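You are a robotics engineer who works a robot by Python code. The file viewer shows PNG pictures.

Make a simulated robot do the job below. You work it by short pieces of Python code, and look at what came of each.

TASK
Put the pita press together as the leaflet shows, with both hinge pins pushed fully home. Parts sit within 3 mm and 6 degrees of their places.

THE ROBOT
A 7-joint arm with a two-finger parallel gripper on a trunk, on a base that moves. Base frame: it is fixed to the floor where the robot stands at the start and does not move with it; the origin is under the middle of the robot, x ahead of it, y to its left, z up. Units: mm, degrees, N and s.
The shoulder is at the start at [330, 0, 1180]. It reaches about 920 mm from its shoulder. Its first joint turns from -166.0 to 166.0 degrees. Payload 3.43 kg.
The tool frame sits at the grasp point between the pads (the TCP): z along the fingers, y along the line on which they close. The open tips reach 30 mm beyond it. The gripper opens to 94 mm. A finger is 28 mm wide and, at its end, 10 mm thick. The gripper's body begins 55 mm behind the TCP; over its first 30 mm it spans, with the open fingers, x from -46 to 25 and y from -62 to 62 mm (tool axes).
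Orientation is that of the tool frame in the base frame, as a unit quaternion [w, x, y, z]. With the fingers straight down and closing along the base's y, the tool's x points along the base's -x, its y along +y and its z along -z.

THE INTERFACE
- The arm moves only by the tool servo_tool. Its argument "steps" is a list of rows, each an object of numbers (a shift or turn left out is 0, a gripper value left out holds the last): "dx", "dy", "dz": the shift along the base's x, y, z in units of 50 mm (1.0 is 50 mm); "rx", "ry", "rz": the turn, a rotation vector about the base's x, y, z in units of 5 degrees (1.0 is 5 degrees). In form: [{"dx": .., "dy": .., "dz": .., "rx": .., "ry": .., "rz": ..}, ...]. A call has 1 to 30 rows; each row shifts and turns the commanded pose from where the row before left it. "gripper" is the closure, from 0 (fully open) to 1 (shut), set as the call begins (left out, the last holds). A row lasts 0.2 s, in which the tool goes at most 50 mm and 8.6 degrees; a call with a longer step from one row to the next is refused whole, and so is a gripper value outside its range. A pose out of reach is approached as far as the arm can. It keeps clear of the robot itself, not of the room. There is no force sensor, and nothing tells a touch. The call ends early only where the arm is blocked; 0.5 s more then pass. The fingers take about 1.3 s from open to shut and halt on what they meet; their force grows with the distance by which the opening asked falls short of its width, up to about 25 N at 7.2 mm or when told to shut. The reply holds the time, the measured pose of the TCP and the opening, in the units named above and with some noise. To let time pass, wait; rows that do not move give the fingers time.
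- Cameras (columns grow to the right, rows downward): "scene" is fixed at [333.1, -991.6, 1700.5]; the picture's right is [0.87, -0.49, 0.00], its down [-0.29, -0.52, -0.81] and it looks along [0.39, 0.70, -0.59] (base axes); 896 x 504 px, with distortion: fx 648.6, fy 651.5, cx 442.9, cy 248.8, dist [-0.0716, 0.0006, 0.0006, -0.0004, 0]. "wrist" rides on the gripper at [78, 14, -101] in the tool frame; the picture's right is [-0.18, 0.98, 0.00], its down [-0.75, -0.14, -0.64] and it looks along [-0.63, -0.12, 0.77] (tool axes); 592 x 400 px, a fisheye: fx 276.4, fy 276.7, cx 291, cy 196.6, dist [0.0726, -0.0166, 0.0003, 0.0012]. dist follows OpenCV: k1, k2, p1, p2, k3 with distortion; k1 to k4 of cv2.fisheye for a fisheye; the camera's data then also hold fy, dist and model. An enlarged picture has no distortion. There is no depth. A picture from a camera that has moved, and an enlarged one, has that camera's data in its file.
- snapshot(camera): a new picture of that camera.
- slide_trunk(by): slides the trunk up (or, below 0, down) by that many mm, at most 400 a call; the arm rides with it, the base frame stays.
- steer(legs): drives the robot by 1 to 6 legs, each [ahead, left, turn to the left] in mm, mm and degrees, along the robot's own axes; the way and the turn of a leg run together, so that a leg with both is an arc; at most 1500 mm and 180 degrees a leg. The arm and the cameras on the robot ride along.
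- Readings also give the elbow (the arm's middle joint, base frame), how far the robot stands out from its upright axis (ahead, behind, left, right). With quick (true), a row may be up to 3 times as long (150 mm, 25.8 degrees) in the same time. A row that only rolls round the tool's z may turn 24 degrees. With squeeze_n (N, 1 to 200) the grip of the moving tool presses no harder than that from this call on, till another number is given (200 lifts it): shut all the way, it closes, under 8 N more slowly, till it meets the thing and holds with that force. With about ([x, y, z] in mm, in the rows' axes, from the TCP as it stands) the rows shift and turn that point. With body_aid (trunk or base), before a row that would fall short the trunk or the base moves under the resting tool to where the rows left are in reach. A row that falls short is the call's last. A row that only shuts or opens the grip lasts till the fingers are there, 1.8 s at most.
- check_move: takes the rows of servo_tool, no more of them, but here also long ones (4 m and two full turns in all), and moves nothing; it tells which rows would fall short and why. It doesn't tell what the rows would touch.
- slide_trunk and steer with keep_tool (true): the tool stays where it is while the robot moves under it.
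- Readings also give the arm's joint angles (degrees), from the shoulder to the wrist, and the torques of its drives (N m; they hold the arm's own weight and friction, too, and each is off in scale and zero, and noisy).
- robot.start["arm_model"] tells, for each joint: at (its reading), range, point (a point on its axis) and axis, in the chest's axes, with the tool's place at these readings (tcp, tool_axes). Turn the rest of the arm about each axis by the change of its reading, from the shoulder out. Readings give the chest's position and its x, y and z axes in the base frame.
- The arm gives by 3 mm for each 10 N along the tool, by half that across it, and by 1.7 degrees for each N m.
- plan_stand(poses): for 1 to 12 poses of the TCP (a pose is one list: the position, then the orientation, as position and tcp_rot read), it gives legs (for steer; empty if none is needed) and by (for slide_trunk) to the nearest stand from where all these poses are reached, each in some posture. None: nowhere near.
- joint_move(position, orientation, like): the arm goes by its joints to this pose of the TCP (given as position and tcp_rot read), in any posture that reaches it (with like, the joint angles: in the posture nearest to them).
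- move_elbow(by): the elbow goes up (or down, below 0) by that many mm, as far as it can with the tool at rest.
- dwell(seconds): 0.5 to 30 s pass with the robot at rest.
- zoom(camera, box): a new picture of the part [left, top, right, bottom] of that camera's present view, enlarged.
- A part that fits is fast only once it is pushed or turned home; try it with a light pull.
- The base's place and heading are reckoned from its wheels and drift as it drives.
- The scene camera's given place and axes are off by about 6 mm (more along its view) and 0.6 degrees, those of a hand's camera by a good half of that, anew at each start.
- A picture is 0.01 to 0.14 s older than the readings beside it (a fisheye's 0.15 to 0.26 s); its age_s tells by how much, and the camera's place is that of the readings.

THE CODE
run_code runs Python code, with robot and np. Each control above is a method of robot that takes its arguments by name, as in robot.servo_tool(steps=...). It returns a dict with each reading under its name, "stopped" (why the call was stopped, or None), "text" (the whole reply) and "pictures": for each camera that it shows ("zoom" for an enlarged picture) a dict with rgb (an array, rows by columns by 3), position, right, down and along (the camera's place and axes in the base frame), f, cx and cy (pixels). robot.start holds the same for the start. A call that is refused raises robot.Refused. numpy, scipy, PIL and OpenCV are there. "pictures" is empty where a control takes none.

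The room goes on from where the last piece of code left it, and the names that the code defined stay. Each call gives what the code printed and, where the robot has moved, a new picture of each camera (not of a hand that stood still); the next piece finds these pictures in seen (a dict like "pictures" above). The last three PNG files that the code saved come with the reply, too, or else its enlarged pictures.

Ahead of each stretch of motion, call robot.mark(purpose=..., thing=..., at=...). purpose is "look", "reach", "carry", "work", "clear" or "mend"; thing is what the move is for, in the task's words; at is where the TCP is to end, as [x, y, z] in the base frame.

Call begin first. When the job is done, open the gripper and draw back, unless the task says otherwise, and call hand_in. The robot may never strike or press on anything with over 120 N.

Request:
begin()

```text
The code runs in /workdir/runs/start0.
t: 0.0
position: [626.5, 187.0, 1157.8]
tcp_rot: [0.0, 0.0, 1.0, 0.001]
width: 93.8
joint angles: [22.6, 95.6, -63.8, 113.2, -73.5, 111.4, -85.0]
joint torques: [-0.45, 14.78, 9.99, -2.57, 1.05, -0.2, 0.31]
elbow: [683.1, -108.8, 1232.3]
trunk travel left (down, up): [-375.0, 235.0]
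robot x, y, heading: [1.3, -0.6, 0.3]
stands out: [770.0, 450.0, 296.0, 303.0]
chest position: [329.9, -0.3, 1179.2]
chest axes: [[1.0, 0.0, -0.0002], [0.0, 1.0, 0.0], [0.0002, 0.0, 1.0]]
at 0 s; pictures: scene, wrist
```

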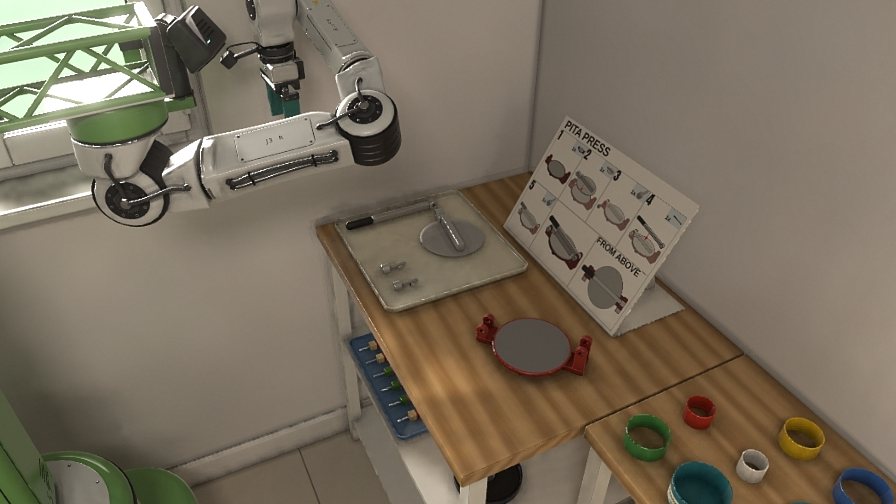

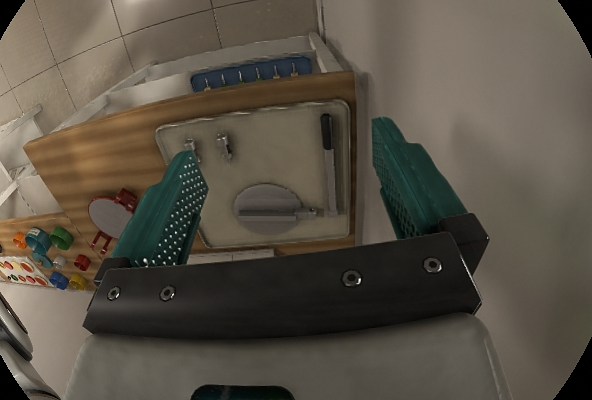

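```python
from PIL import Image
print(robot.start.keys())
print(robot.start['arm_model'])
for k,v in robot.start['pictures'].items():
    print(k,{a:b for a,b in v.items() if a!='rgb'})
r=robot.zoom(camera='scene',box=[495,105,705,345])
z=r['pictures']['zoom']; print(z['rgb'].shape,{a:b for a,b in z.items() if a!='rgb'})
Image.fromarray(z['rgb']).save('leaf.png')
r=robot.zoom(camera='scene',box=[330,180,535,320])
Image.fromarray(r['pictures']['zoom']['rgb']).save('tray.png')
r=robot.zoom(camera='scene',box=[460,300,610,390])
Image.fromarray(r['pictures']['zoom']['rgb']).save('base.png')
print(r['text'])
```

```text
dict_keys(['stopped', 'text', 't', 'position', 'tcp_rot', 'width', 'joint angles', 'joint torques', 'elbow', 'trunk travel left (down, up)', 'robot x, y, heading', 'stands out', 'chest position', 'chest axes', 'pictures', 'arm_model'])
{'at': [22.62, 95.65, -63.77, 113.21, -73.54, 111.4, -84.99], 'range': [[-164.0, 164.0], [-66.0, 124.0], [-147.0, 147.0], [2.0, 147.0], [-164.0, 164.0], [-115.0, 115.0], [-172.0, 172.0]], 'point': [[-0.3, 0.0, 100.3], [-0.2, 0.0, 0.3], [102.0, -42.6, 11.3], [352.0, -110.4, 53.4], [379.5, -13.4, 101.7], [296.9, 188.3, 183.5], [296.9, 188.4, 113.5]], 'axis': [[0.0002, 0.0, -1.0], [-0.3846, -0.9231, -0.0001], [0.9186, -0.3828, 0.0986], [-0.2516, -0.3741, 0.8926], [-0.0818, 0.9272, 0.3655], [-0.9961, -0.0878, -0.0002], [0.0002, 0.0006, -1.0]], 'slides': [False, False, False, False, False, False, False], 'tcp': [296.9, 188.4, -21.5], 'tool_axes': [[-1.0, -0.0006, -0.0002], [-0.0006, 1.0, 0.0006], [0.0002, 0.0006, -1.0]]}
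scene {'position': array([ 333.1, -991.6, 1700.5]), 'right': array([ 0.8737, -0.4865,  0.    ]), 'down': array([-0.2877, -0.5166, -0.8064]), 'along': array([ 0.3923,  0.7045, -0.5914]), 'f': 648.6, 'cx': 442.9, 'cy': 248.8, 'fy': 651.5, 'dist': array([-0.0716,  0.0006,  0.0006, -0.0004,  0.    ]), 'model': 'radial', 'age_s': 0.105}
wrist {'position': array([ 550.9,  203.1, 1259.5]), 'right': array([ 0.1846,  0.9828, -0.0015]), 'down': array([ 0.7538, -0.1406,  0.6419]), 'along': array([ 0.6306, -0.1195, -0.7668]), 'f': 276.4, 'cx': 291.0, 'cy': 196.6, 'fy': 276.7, 'dist': array([ 0.0726, -0.0166,  0.0003,  0.0012]), 'model': 'fisheye', 'age_s': 0.188}
(506, 896, 3) {'position': array([ 333.1, -991.6, 1700.5]), 'right': array([ 0.8737, -0.4865,  0.    ]), 'down': array([-0.2877, -0.5166, -0.8064]), 'along': array([ 0.3923,  0.7045, -0.5914]), 'f': 1351.2, 'cx': 116.0, 'cy': 303.3, 'age_s': 0.105}
5.58 times; it has an f, cx and cy of its own
at 0 s; pictures: leaf.png, tray.png, base.png
```

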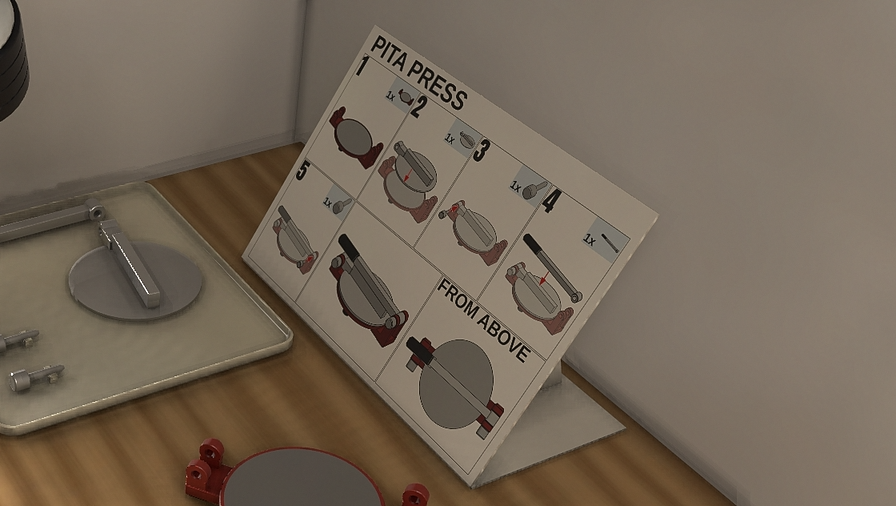

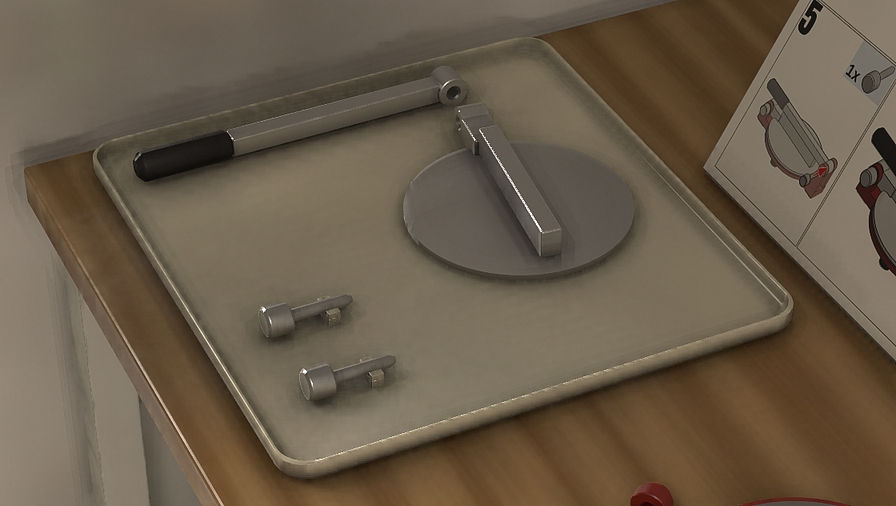

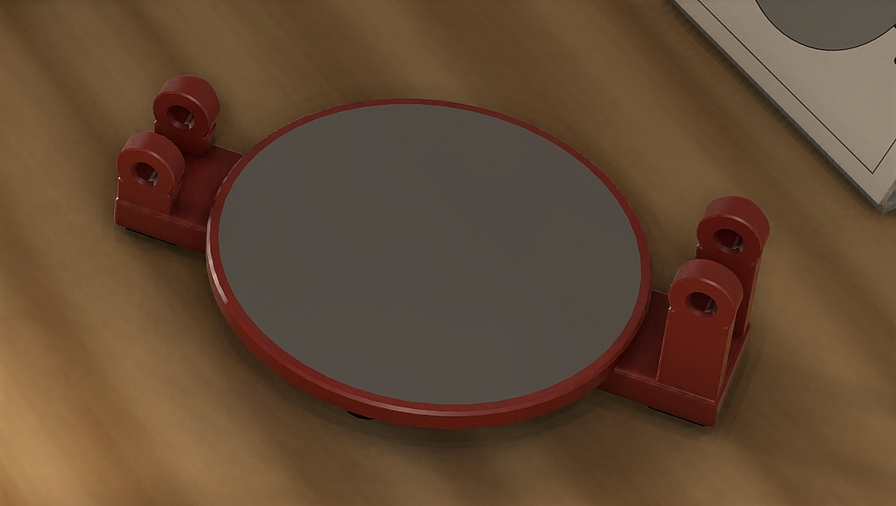

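```python
def Z(cam,box,name=None):
    r=robot.zoom(camera=cam,box=box); z=r['pictures']['zoom']
    if name: Image.fromarray(z['rgb']).save(name)
    return z
zl1=Z('scene',[530,130,650,215],'l1.png')
zl2=Z('scene',[585,175,695,275],'l2.png')
zl3=Z('scene',[500,185,650,325],'l3.png')
```

```text
at 0 s; pictures: l1.png, l2.png, l3.png
```

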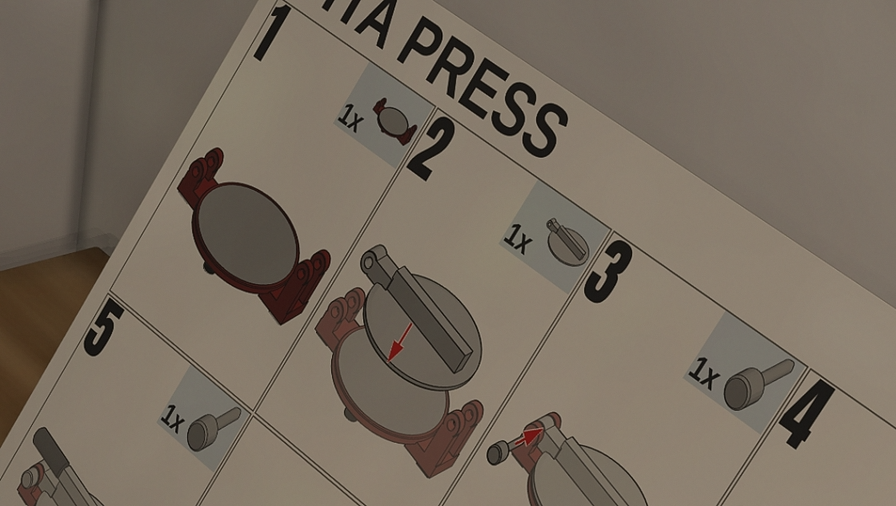

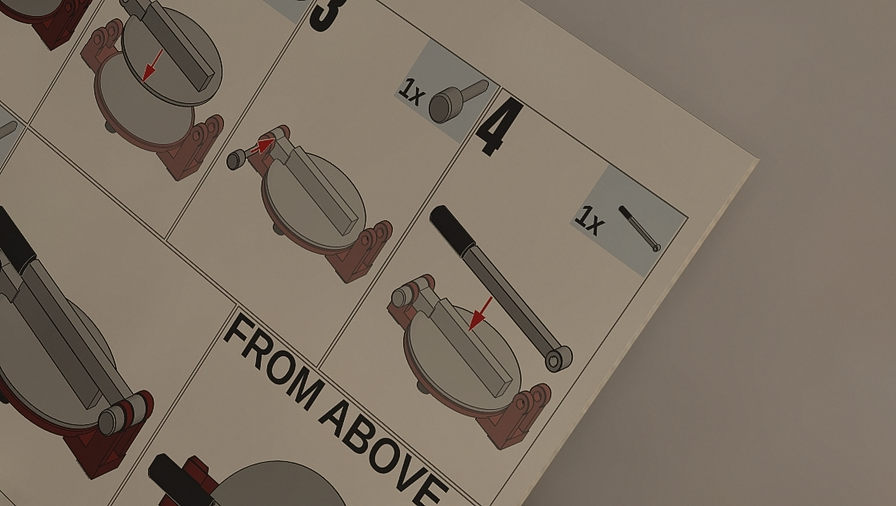

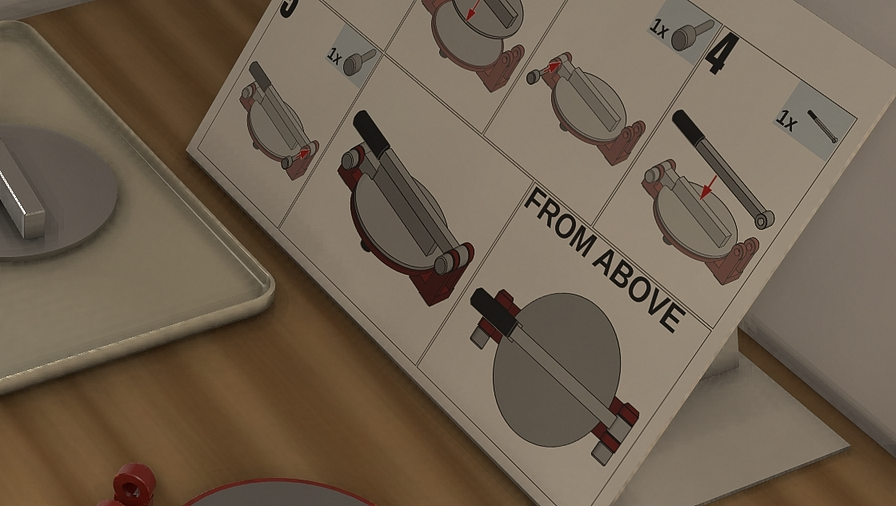

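```python
import cv2
from scipy.spatial.transform import Rotation as Rot
from scipy.optimize import least_squares
def camR(c): 
    return np.array([c['right'],c['down'],c['along']],float)
def ray(c,u,v):
    fy=c.get('fy',c['f']); K=np.array([[c['f'],0,c['cx']],[0,fy,c['cy']],[0,0,1.]])
    p=np.array([[[u,v]]],float); m=c.get('model')
    if m=='fisheye': q=cv2.fisheye.undistortPoints(p,K,np.array(c['dist'],float))[0,0]
    elif m=='radial': q=cv2.undistortPoints(p,K,np.array(c['dist'],float))[0,0]
    else: q=np.array([(u-c['cx'])/c['f'],(v-c['cy'])/fy])
    d=camR(c).T@np.array([q[0],q[1],1]); return d/np.linalg.norm(d)
def proj(c,P):
    P=np.atleast_2d(np.array(P,float)); X=(P-c['position'])@camR(c).T
    fy=c.get('fy',c['f']); K=np.array([[c['f'],0,c['cx']],[0,fy,c['cy']],[0,0,1.]]); m=c.get('model')
    if m=='fisheye': return cv2.fisheye.projectPoints(X.reshape(-1,1,3),np.zeros(3),np.zeros(3),K,np.array(c['dist'],float))[0].reshape(-1,2)
    if m=='radial': return cv2.projectPoints(X,np.zeros(3),np.zeros(3),K,np.array(c['dist'],float))[0].reshape(-1,2)
    return np.c_[c['f']*X[:,0]/X[:,2]+c['cx'],fy*X[:,1]/X[:,2]+c['cy']]
def onz(c,u,v,z):
    d=ray(c,u,v); p=np.array(c['position']); return p+d*(z-p[2])/d[2]
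def tri(*obs):
    A=np.zeros((3,3));b=np.zeros(3);L=[]
    for c,u,v in obs:
        d=ray(c,u,v);M=np.eye(3)-np.outer(d,d);A+=M;b+=M@c['position'];L.append((M,c['position']))
    P=np.linalg.solve(A,b); return P,[float(np.linalg.norm(M@(P-p))) for M,p in L]
np.set_printoptions(precision=1,suppress=True)
S0=robot.start['pictures']['scene'];W0=robot.start['pictures']['wrist']
zleaf=Z('scene',[495,105,705,345])
zt=Z('scene',[330,180,535,320]); zb=Z('scene',[460,300,610,390])
# rectified leaflet from tiles
src=np.float32([[376,26],[659,214],[470,486],[243,259]])
Wd,Hd=1400,1000
H=cv2.getPerspectiveTransform(np.float32([[0,0],[Wd,0],[Wd,Hd],[0,Hd]]),src)
uu,vv=np.meshgrid(np.arange(Wd),np.arange(Hd)); q=np.stack([uu,vv,np.ones_like(uu)],-1)@H.T; q=q[...,:2]/q[...,2:]
xn=(q[...,0]-zleaf['cx'])/zleaf['f'];yn=(q[...,1]-zleaf['cy'])/zleaf['f']
out=np.zeros((Hd,Wd,3),np.uint8)
for box in [[490,100,630,180],[560,100,700,180],[490,160,630,240],[570,160,710,240],[490,220,630,300],[570,220,710,300],[540,270,680,350]]:
    z=Z('scene',box); mx=(xn*z['f']+z['cx']).astype(np.float32);my=(yn*z['f']+z['cy']).astype(np.float32)
    ok=(mx>2)&(mx<z['rgb'].shape[1]-3)&(my>2)&(my<z['rgb'].shape[0]-3)
    im=cv2.remap(z['rgb'],mx,my,cv2.INTER_CUBIC); out[ok]=im[ok]
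Image.fromarray(np.clip(out*1.6,0,255).astype(np.uint8)).save('leafr.png')
zw1=Z('wrist',[150,90,370,260],'w1.png')
zw2=Z('wrist',[60,170,170,270],'w2.png')
```

```text
at 0 s; pictures: leafr.png, w1.png, w2.png
```

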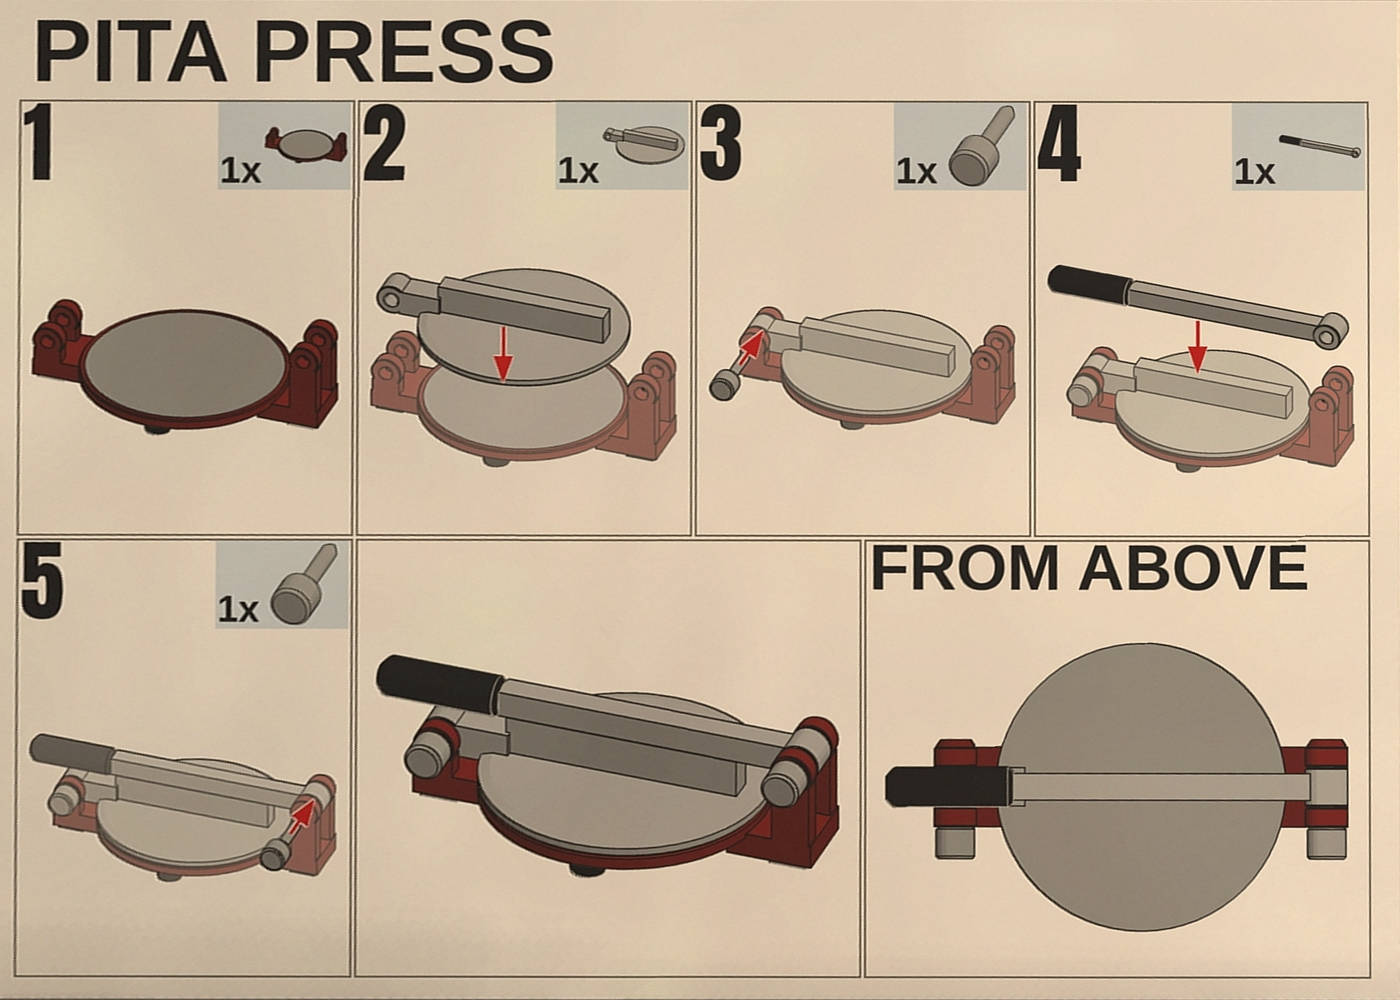

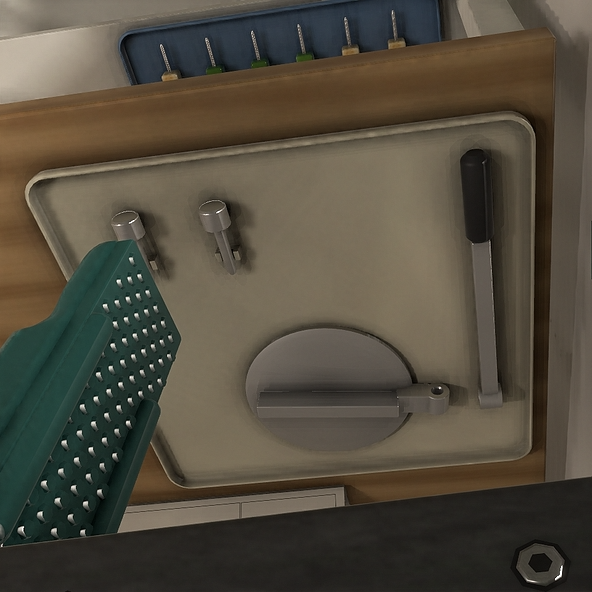

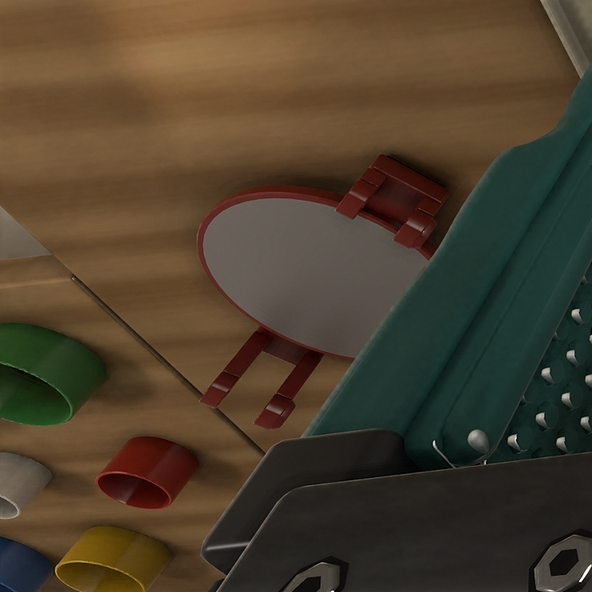

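```python
for n,a,b in [('table corner',(zt,26,169),(zw1,553,33)),
 ('pinA head face',(zt,266,323),(zw1,212,207)),('pinA tip',(zt,353,298),(zw1,233,274)),('pinB head face',(zt,306,387),(zw1,125,218)),
 ('lever end',(zt,137,166),(zw1,474,152)),('lever hub top',(zt,447,70),(zw1,491,403)),('rib end top',(zt,551,231),(zw1,257,412)),
 ('tray corner',(zt,288,463),(zw1,30,180)),
 ]:
    print(n,*tri(a,b))
for n,a,b in [('low near lug top',(zb,150,135),(zw2,345,212)),('low far lug top',(zb,186,78),(zw2,406,240)),('high near',(zb,705,263),(zw2,210,402)),('high far',(zb,733,200),(zw2,269,424))]:
    print(n,*tri(a,b))
zA=Z('scene',[370,245,430,300],'a.png')
zB=Z('scene',[410,190,495,265],'b.png')
zC=Z('wrist',[225,175,345,240],'c.png')
```

```text
table corner [685.7 280.5 821.2] [6.817905546046492, 6.817905546046302]
pinA head face [752.3  40.5 830.4] [5.217524171233068, 5.217524171232968]
pinA tip [808.7  36.7 830.1] [5.4732070777658075, 5.4732070777659745]
pinB head face [748.7 -23.7 829.2] [4.407992575518917, 4.407992575518779]
lever end [744.6 225.4 836.2] [6.231462364242483, 6.231462364242671]
lever hub top [971.1 217.5 842.1] [7.621633844086333, 7.621633844086081]
rib end top [937.4  17.2 846.6] [5.402218067757862, 5.4022180677577705]
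tray corner [711.2 -76.7 827.4] [5.259876086218094, 5.259876086218169]
low near lug top [ 833.  -239.   859.3] [5.2815020447219405, 5.28150204472213]
low far lug top [ 859.3 -220.1  858.2] [5.641047244776116, 5.641047244776243]
high near [ 941.8 -395.4  882.1] [4.815270730024724, 4.8152707300246895]
high far [ 969.1 -376.4  880.9] [4.531735387514449, 4.531735387514255]
at 0 s; pictures: a.png, b.png, c.png
```

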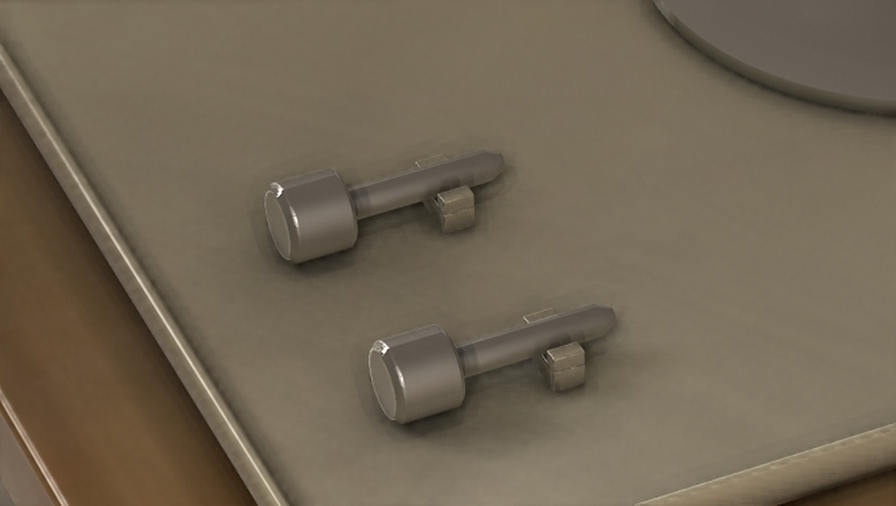

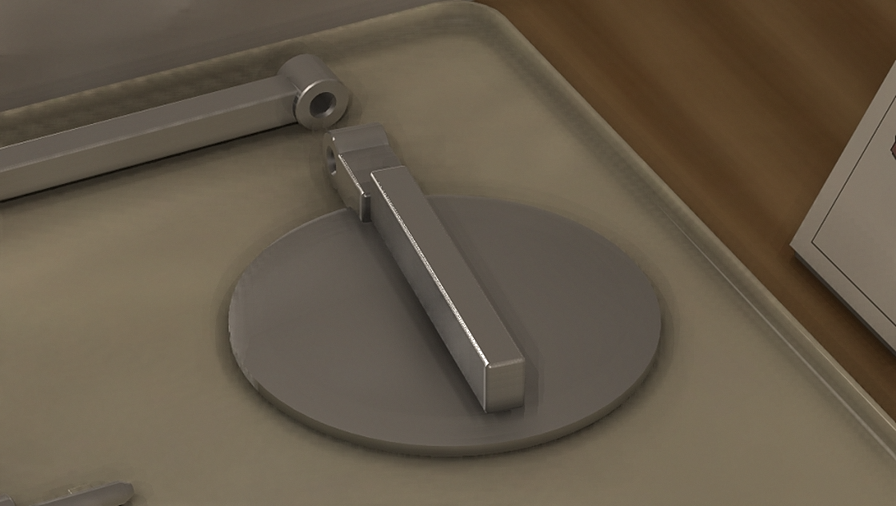

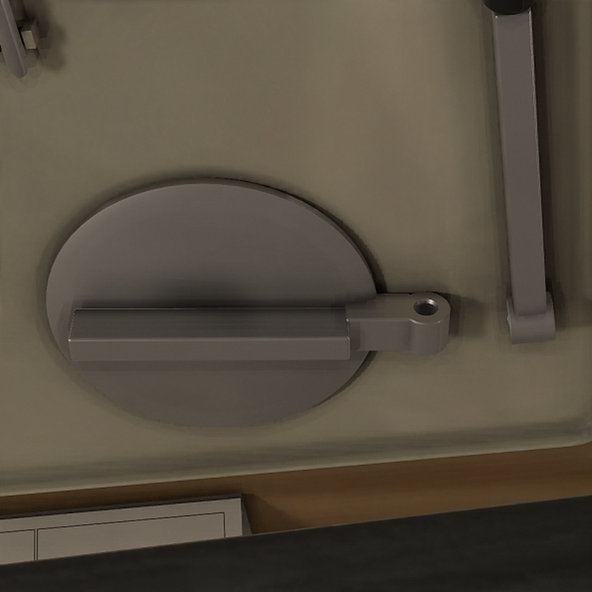

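```python
def Rdown(ang):
    a=np.radians(ang); x=np.array([np.cos(a),np.sin(a),0]); z=np.array([0,0,-1.]); return np.c_[x,np.cross(z,x),z]
def quat(R):
    q=Rot.from_matrix(R).as_quat(); return [float(q[3]),float(q[0]),float(q[1]),float(q[2])]
def Rq(q): return Rot.from_quat([q[1],q[2],q[3],q[0]]).as_matrix()
poses=[[940,90,860]+quat(Rdown(85)),[940,90,980]+quat(Rdown(85)),[890,-290,880]+quat(Rdown(125)),[755,40,855]+quat(Rdown(177)),[755,-24,855]+quat(Rdown(177)),[800,-262,875]+quat(Rdown(215)),[935,-400,895]+quat(Rdown(215)),[890,220,855]+quat(Rdown(178)),[910,-320,960]+quat(Rdown(125))]
r=robot.plan_stand(poses=poses); print(r['text'])
for p in [(316,226),(459,478),(585,427),(744,354),(530,171)]: print(p,onz(S0,*p,820))
for p in [(200,503),(160,470),(128,480)]: print(p,onz(S0,*p,100),onz(S0,*p,250))
for p in [(566,116),(700,204),(614,335),(503,227)]: print('leaf',p,onz(S0,*p,820),onz(S0,*p,1050))
print('wall',onz(S0,300,447,0),onz(S0,200,478,0))
_=Z('scene',[0,330,400,504],'a.png')
_=Z('scene',[200,0,400,130],'b.png')
_=Z('scene',[250,70,320,125],'c.png')
```

```text
legs: [[150.0, -75.0, 0.0]]
by: 0.0
(316, 226) [694.3 287.6 820. ]
(459, 478) [ 646.3 -480.9  820. ]
(585, 427) [ 880.6 -500.   820. ]
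(744, 354) [1255.3 -517.8  820. ]
(530, 171) [1301.8  255.5  820. ]
(200, 503) [234.2 209.3 100. ] [243.4  96.7 250. ]
(160, 470) [154.8 371.8 100. ] [171.5 244.1 250. ]
(128, 480) [ 65.4 380.6 100. ] [ 90.5 252.  250. ]
leaf (566, 116) [1610.8  491.5  820. ] [1277.1  104.1 1050. ]
leaf (700, 204) [1588.5  -94.5  820. ] [1260.6 -328.9 1050. ]
leaf (614, 335) [1071.5 -353.3  820. ] [ 878.6 -520.  1050. ]
leaf (503, 227) [1086.6   64.1  820. ] [ 889.7 -211.7 1050. ]
wall [555.2 333.9   0. ] [247.7 370.1   0. ]
at 0 s; pictures: scene, wrist, a.png, b.png, c.png
```

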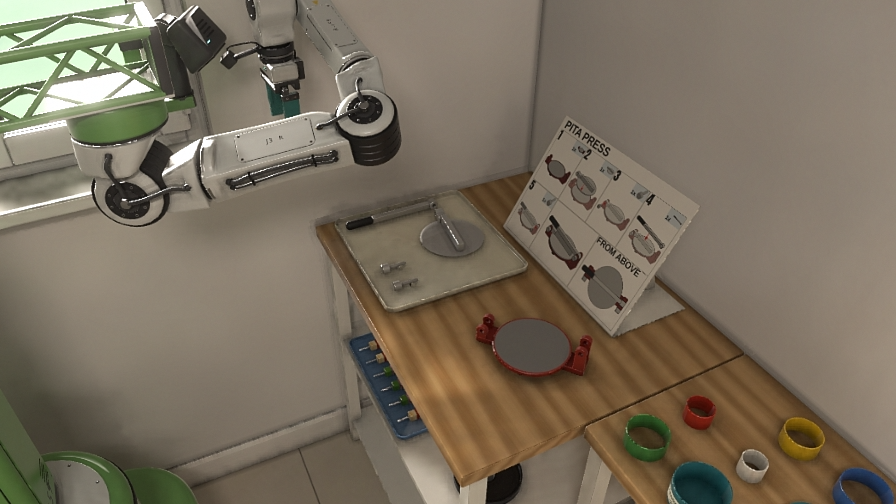

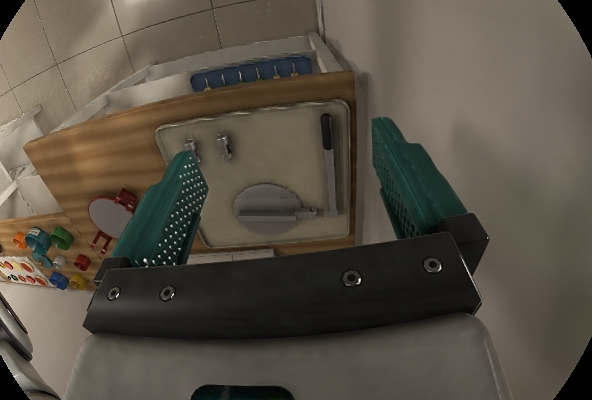

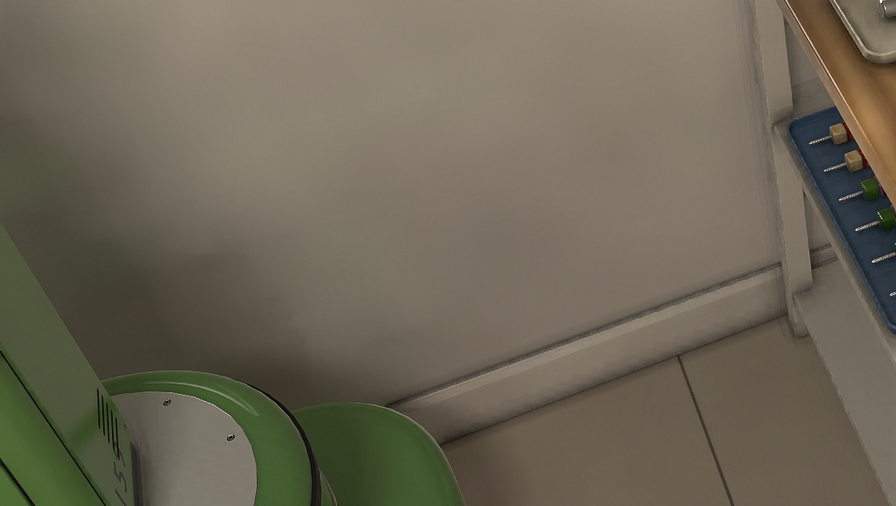

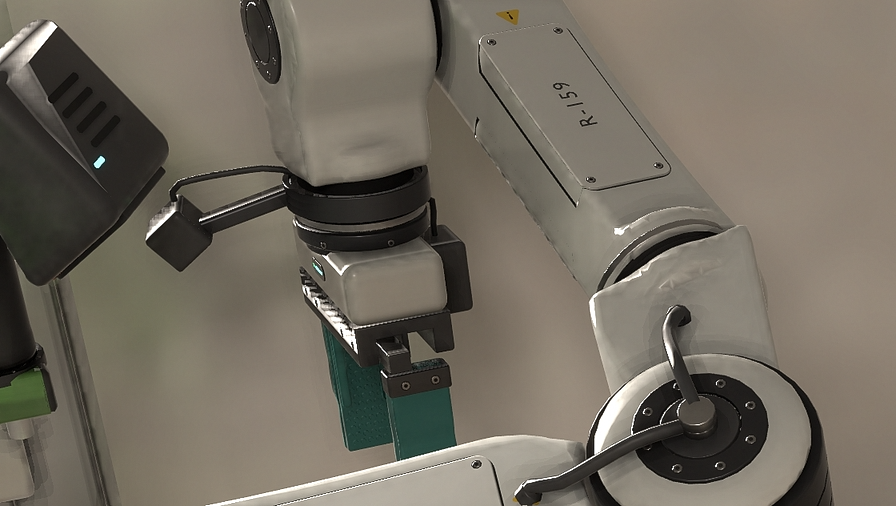

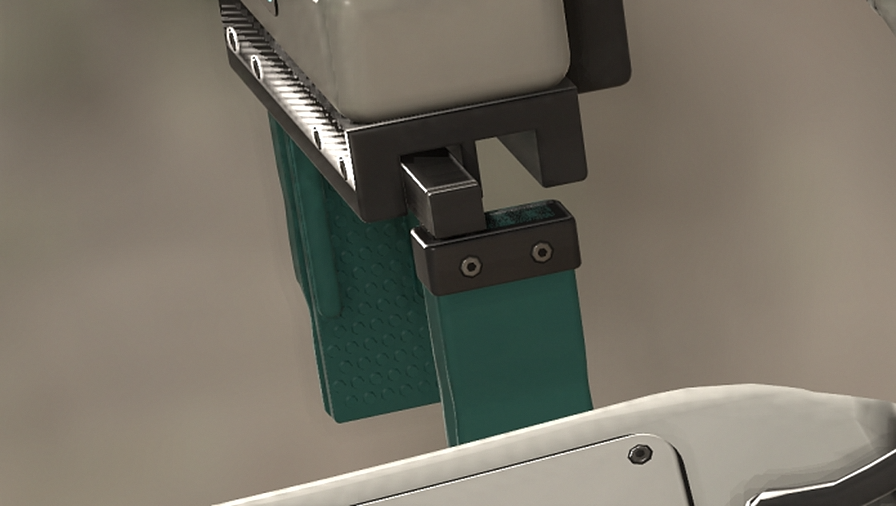

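```python
zf1=Z('wrist',[150,135,230,215],'a.png')
zf2=Z('wrist',[355,105,445,195],'b.png')
zf3=Z('wrist',[300,60,380,260],'c.png')
for z in (zf1,zf2): print({a:b for a,b in z.items() if a!='rgb'})
r=robot.snapshot(camera='wrist'); print(r.keys(), r['text'])
print(r['pictures']['wrist']['position'],r['pictures']['wrist']['along'].round(4).tolist())
print(zf1['along'].tolist(), zf1['position'].tolist(), robot.start['position'], robot.start['tcp_rot'])
```

```text
{'position': array([ 550.9,  203.1, 1259.5]), 'right': array([ 0.2,  1. , -0. ]), 'down': array([ 0.8, -0.1,  0.6]), 'along': array([ 0.6, -0.1, -0.8]), 'f': 1781.0, 'cx': 990.5, 'cy': 448.2, 'age_s': 0.188}
{'position': array([ 550.9,  203.1, 1259.5]), 'right': array([ 0.2,  1. , -0. ]), 'down': array([ 0.8, -0.1,  0.6]), 'along': array([ 0.6, -0.1, -0.8]), 'f': 1504.1, 'cx': -353.7, 'cy': 581.1, 'age_s': 0.188}
dict_keys(['stopped', 'text', 'taken', 'pictures']) taken
[ 550.9  203.1 1259.5] [0.6306, -0.1195, -0.7668]
[0.6306, -0.1195, -0.7668] [550.9, 203.1, 1259.5] [626.5, 187.0, 1157.8] [0.0, 0.0, 1.0, 0.001]
at 0 s; pictures: a.png, b.png, c.png
```

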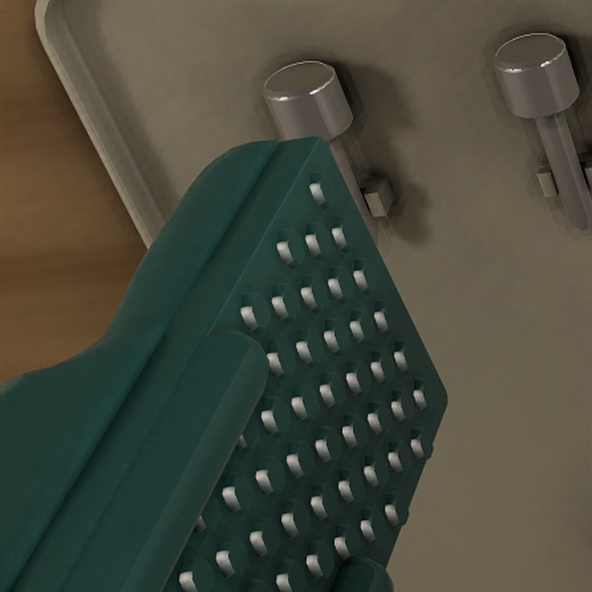

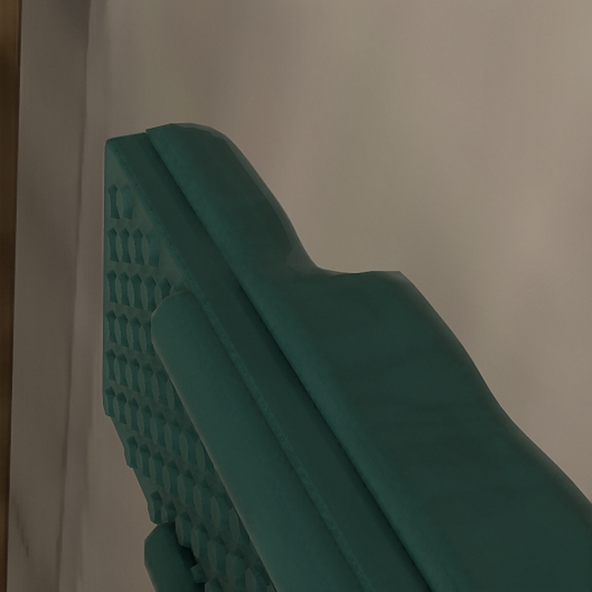

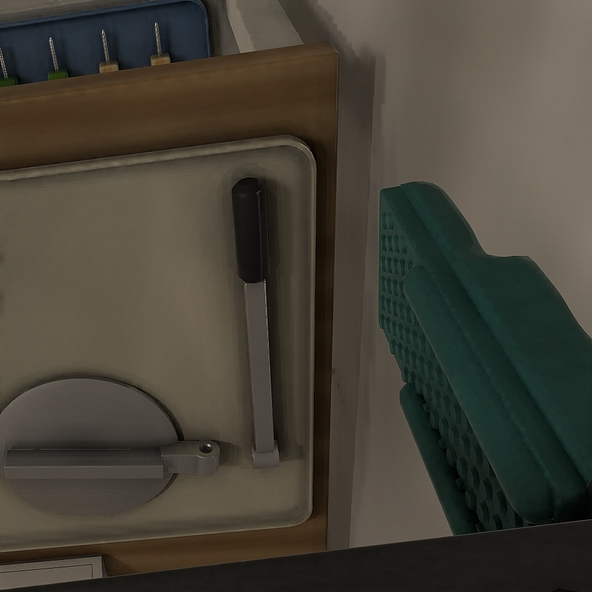

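```python
np.set_printoptions(precision=2,suppress=True)
p0=np.array(robot.start['position']);R0=Rq(robot.start['tcp_rot'])
def totool(c,p,R):
    d=dict(c); d['position']=R.T@(np.array(c['position'])-p)
    for k in('right','down','along'): d[k]=R.T@np.array(c[k])
    return d
t1=totool(zf1,p0,R0);t2=totool(zf2,p0,R0)
print({k:v for k,v in t1.items() if k!='rgb'})
for t,u,v,y in[(t1,324,139,-46.9),(t1,449,400,-46.9),(t2,106,140,46.9),(t2,104,413,46.9)]:
    d=ray(t,u,v);p=t['position'];print(p+d*(y-p[1])/d[1],p+d*(30-p[2])/d[2], proj(t,[[14,y,30],[-14,y,30]]))
for p in[(378,130),(365,300),(350,545)]: print('wall-floor',onz(zf3,*p,0))
for p in[(338,50),(333,300),(328,545)]: print('table edge',onz(zf3,*p,820))
```

```text
{'position': array([  75.6 ,   16.3 , -101.67]), 'right': array([-0.18,  0.98,  0.  ]), 'down': array([-0.75, -0.14, -0.64]), 'along': array([-0.63, -0.12,  0.77]), 'f': 1781.0, 'cx': 990.5, 'cy': 448.2, 'age_s': 0.188}
[ 17.02 -46.9   17.59] [ 10.93 -53.47  30.  ] [[382.98  94.06]
 [503.73 359.64]]
[ -8.57 -46.9   17.26] [-17.59 -53.67  30.  ] [[382.98  94.06]
 [503.73 359.64]]
[10.85 46.9  31.16] [11.42 46.63 30.  ] [[109.42 112.62]
 [106.8  372.93]]
[-19.62  46.9   30.99] [-18.91  46.67  30.  ] [[109.42 112.62]
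 [106.8  372.93]]
wall-floor [1059.01  491.43    0.  ]
wall-floor [1387.47  468.81    0.  ]
wall-floor [2118.03  427.98    0.  ]
table edge [680.34 282.15 820.  ]
table edge [838.85 274.59 820.  ]
table edge [1094.17  262.33  820.  ]
at 0 s; pictures: none, as the robot has not moved
```

```python
robot.mark(purpose='reach',thing='top plate of the pita press',at=[800,97,1158])
r=robot.steer(legs=[[175,-90,0]]); print(r['text'])
last=r
```

```text
t: 2.0
position: [804.8, 94.0, 1158.0]
tcp_rot: [-0.001, 0.003, 1.0, -0.001]
width: 93.8
joint angles: [22.6, 95.6, -63.8, 113.1, -73.5, 111.4, -85.0]
joint torques: [-0.55, 14.99, 9.66, -2.01, 1.04, -0.17, 0.41]
elbow: [858.7, -206.8, 1233.1]
trunk travel left (down, up): [-375.0, 235.0]
robot x, y, heading: [175.7, -95.1, -0.1]
stands out: [770.0, 450.0, 340.0, 340.0]
chest position: [507.0, -93.9, 1179.1]
chest axes: [[1.0, -0.0052, -0.0003], [0.0052, 1.0, -0.0003], [0.0003, 0.0003, 1.0]]
at 2 s; pictures: scene, wrist
```

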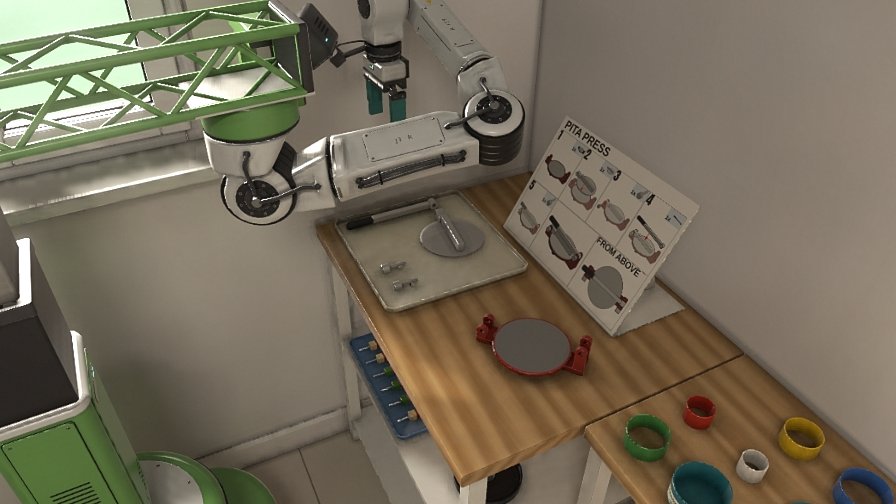

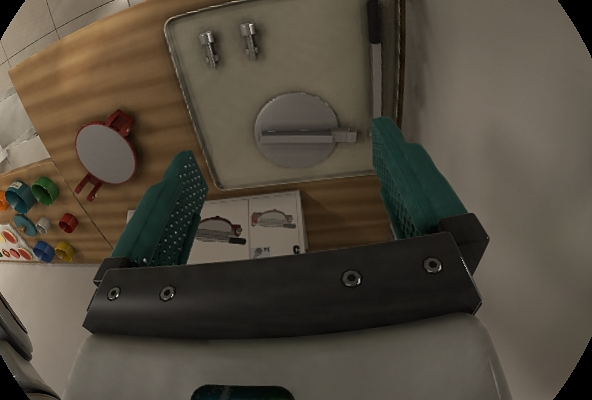

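```python
views={}
SC=5
def mosaic(cam,region,base):
    # hi-res copy of the camera's own picture geometry
    x0,y0,x1,y1=region
    c=dict(base); fy=c.get('fy',c['f'])
    c['f']=base['f']*SC;c['fy']=fy*SC;c['cx']=(base['cx']-x0)*SC;c['cy']=(base['cy']-y0)*SC
    Hh,Ww=(y1-y0)*SC,(x1-x0)*SC
    uu,vv=np.meshgrid(np.arange(Ww,dtype=float),np.arange(Hh,dtype=float))
    K=np.array([[c['f'],0,c['cx']],[0,c['fy'],c['cy']],[0,0,1.]]);pts=np.stack([uu,vv],-1).reshape(-1,1,2)
    key=(cam,tuple(region))
    if key not in _und:
        q=cv2.fisheye.undistortPoints(pts,K,np.array(c['dist'],float)) if c['model']=='fisheye' else cv2.undistortPoints(pts,K,np.array(c['dist'],float))
        _und[key]=q.reshape(Hh,Ww,2).astype(np.float32)
    q=_und[key]
    out=np.zeros((Hh,Ww,3),np.uint8)
    tw,th=(80,80) if cam=='wrist' else (135,72)
    for ty in range(y0,y1,th):
        for tx in range(x0,x1,tw):
            bx=[max(tx-5,0),max(ty-5,0),min(tx+tw+5,base['rgb'].shape[1]),min(ty+th+5,base['rgb'].shape[0])]
            try: z=Z(cam,bx)
            except robot.Refused as e: continue
            sl=(slice((ty-y0)*SC,min((ty+th-y0)*SC,Hh)),slice((tx-x0)*SC,min((tx+tw-x0)*SC,Ww)))
            mx=q[sl][...,0]*z['f']+z['cx'];my=q[sl][...,1]*z['f']+z['cy']
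            out[sl]=cv2.remap(z['rgb'],mx.astype(np.float32),my.astype(np.float32),cv2.INTER_CUBIC)
    c['rgb']=out; return c
_und={}
def grab(name,r,scene=True):
    w=robot.snapshot(camera='wrist')['pictures']['wrist']
    v={'p':np.array(r['position']),'R':Rq(r['tcp_rot']),'width':r['width'],'q':r['joint angles']}
    v['w']=mosaic('wrist',(40,0,560,280),w)
    if scene:
        s=robot.snapshot(camera='scene')['pictures']['scene']
        v['s']=mosaic('scene',(335,180,605,396),s)
    views[name]=v; return v
import time;t=time.time()
v=grab('v1',last);print(time.time()-t)
print({k:x for k,x in totool(v['w'],v['p'],v['R']).items() if k!='rgb'})
Image.fromarray(v['w']['rgb']).save('a.png');Image.fromarray(v['s']['rgb']).save('b.png')
```

```text
46.65275239944458
{'position': array([  77.69,   13.63, -100.67]), 'right': array([-0.18,  0.98, -0.  ]), 'down': array([-0.75, -0.14, -0.64]), 'along': array([-0.63, -0.12,  0.77]), 'f': 1382.0, 'cx': 1255.0, 'cy': 983.0, 'fy': 1383.5, 'dist': array([ 0.07, -0.02,  0.  ,  0.  ]), 'model': 'fisheye', 'age_s': 0.192}
at 2 s; pictures: b.png
```

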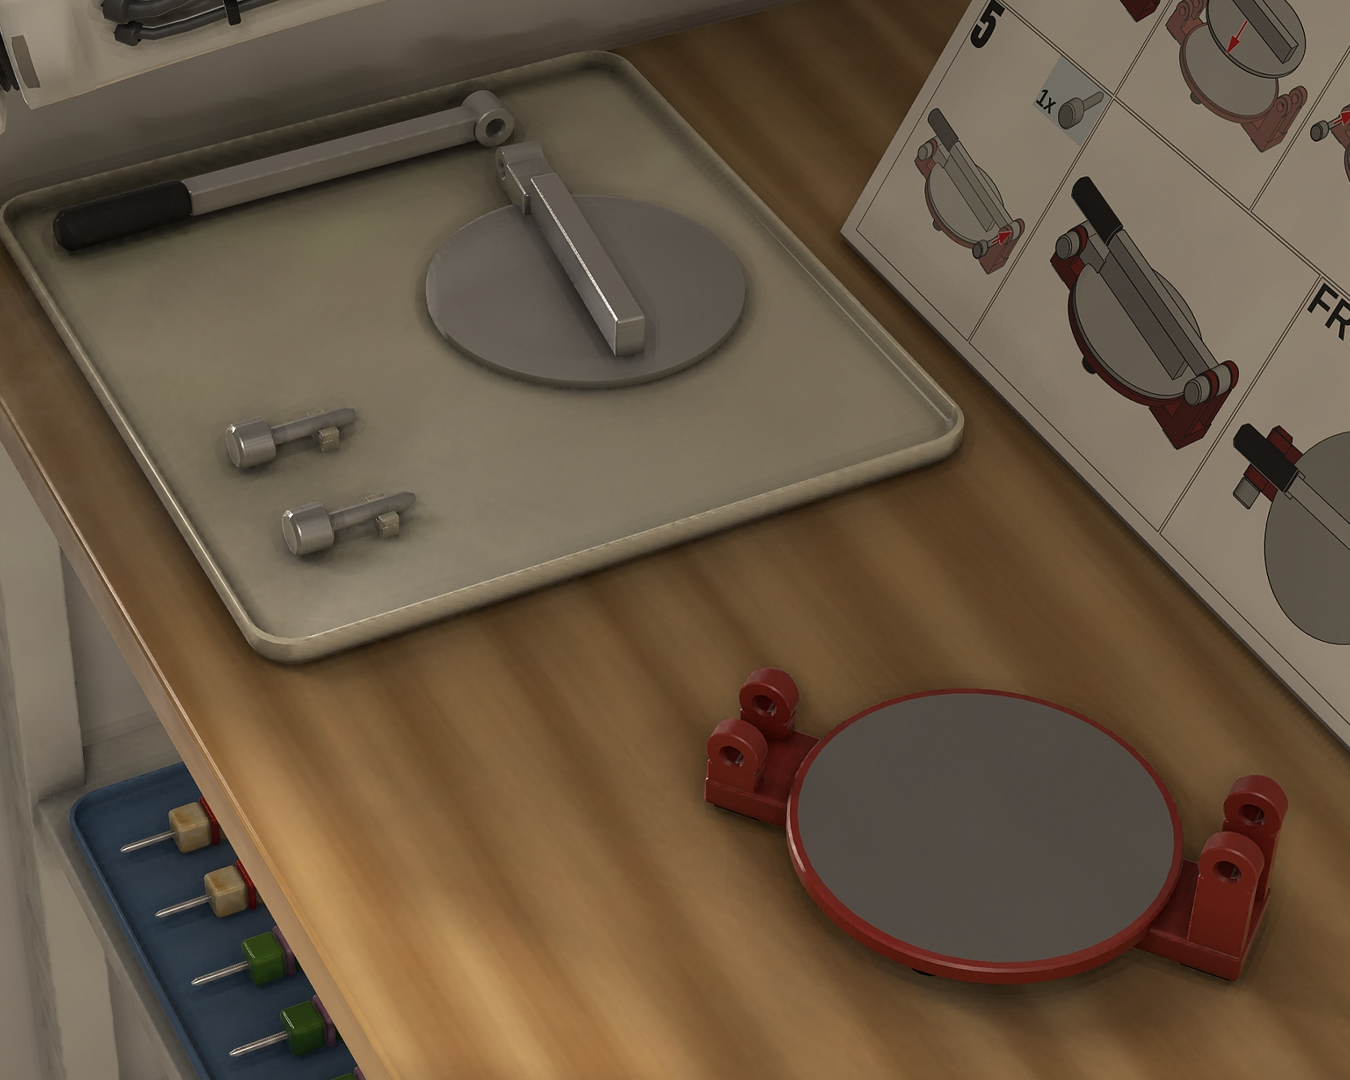

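```python
print(v['w']['position'],v['w']['along'].tolist())
for i in range(3):
    r=robot.dwell(seconds=0.5)
    w=robot.snapshot(camera='wrist')['pictures']['wrist']
    print(r['position'],r['tcp_rot'],r['joint angles'],r['chest position'],r['chest axes'][0],r['robot x, y, heading'],w['position'],w['along'].tolist())
print(robot.check_move(steps=[{'dx':1}])['text'])
Image.fromarray(v['w']['rgb'][:1100,:2000]).save('a.png')
```

```text
[ 727.4  108.3 1258.8] [0.6312, -0.1208, -0.7661]
[804.7, 93.7, 1158.1] [0.0, 0.003, 1.0, -0.001] [22.6, 95.7, -63.8, 113.2, -73.5, 111.4, -85.0] [506.9, -94.2, 1179.1] [1.0, -0.0052, -0.0002] [175.8, -95.1, -0.1] [ 727.3  108.  1258.9] [0.6316, -0.121, -0.7657]
[804.4, 93.8, 1158.1] [0.0, 0.003, 1.0, -0.001] [22.6, 95.7, -63.8, 113.2, -73.5, 111.4, -85.0] [506.6, -94.1, 1179.1] [1.0, -0.0052, -0.0002] [175.5, -95.0, -0.1] [ 727.   108.1 1258.9] [0.6317, -0.1211, -0.7657]
[804.4, 93.8, 1158.1] [0.0, 0.003, 1.0, -0.001] [22.6, 95.7, -63.8, 113.2, -73.5, 111.4, -85.0] [506.6, -94.1, 1179.1] [1.0, -0.0052, -0.0002] [175.5, -95.0, -0.1] [ 727.   108.1 1258.9] [0.6317, -0.121, -0.7657]
every row is in reach
at 4 s; pictures: scene, wrist, a.png
```

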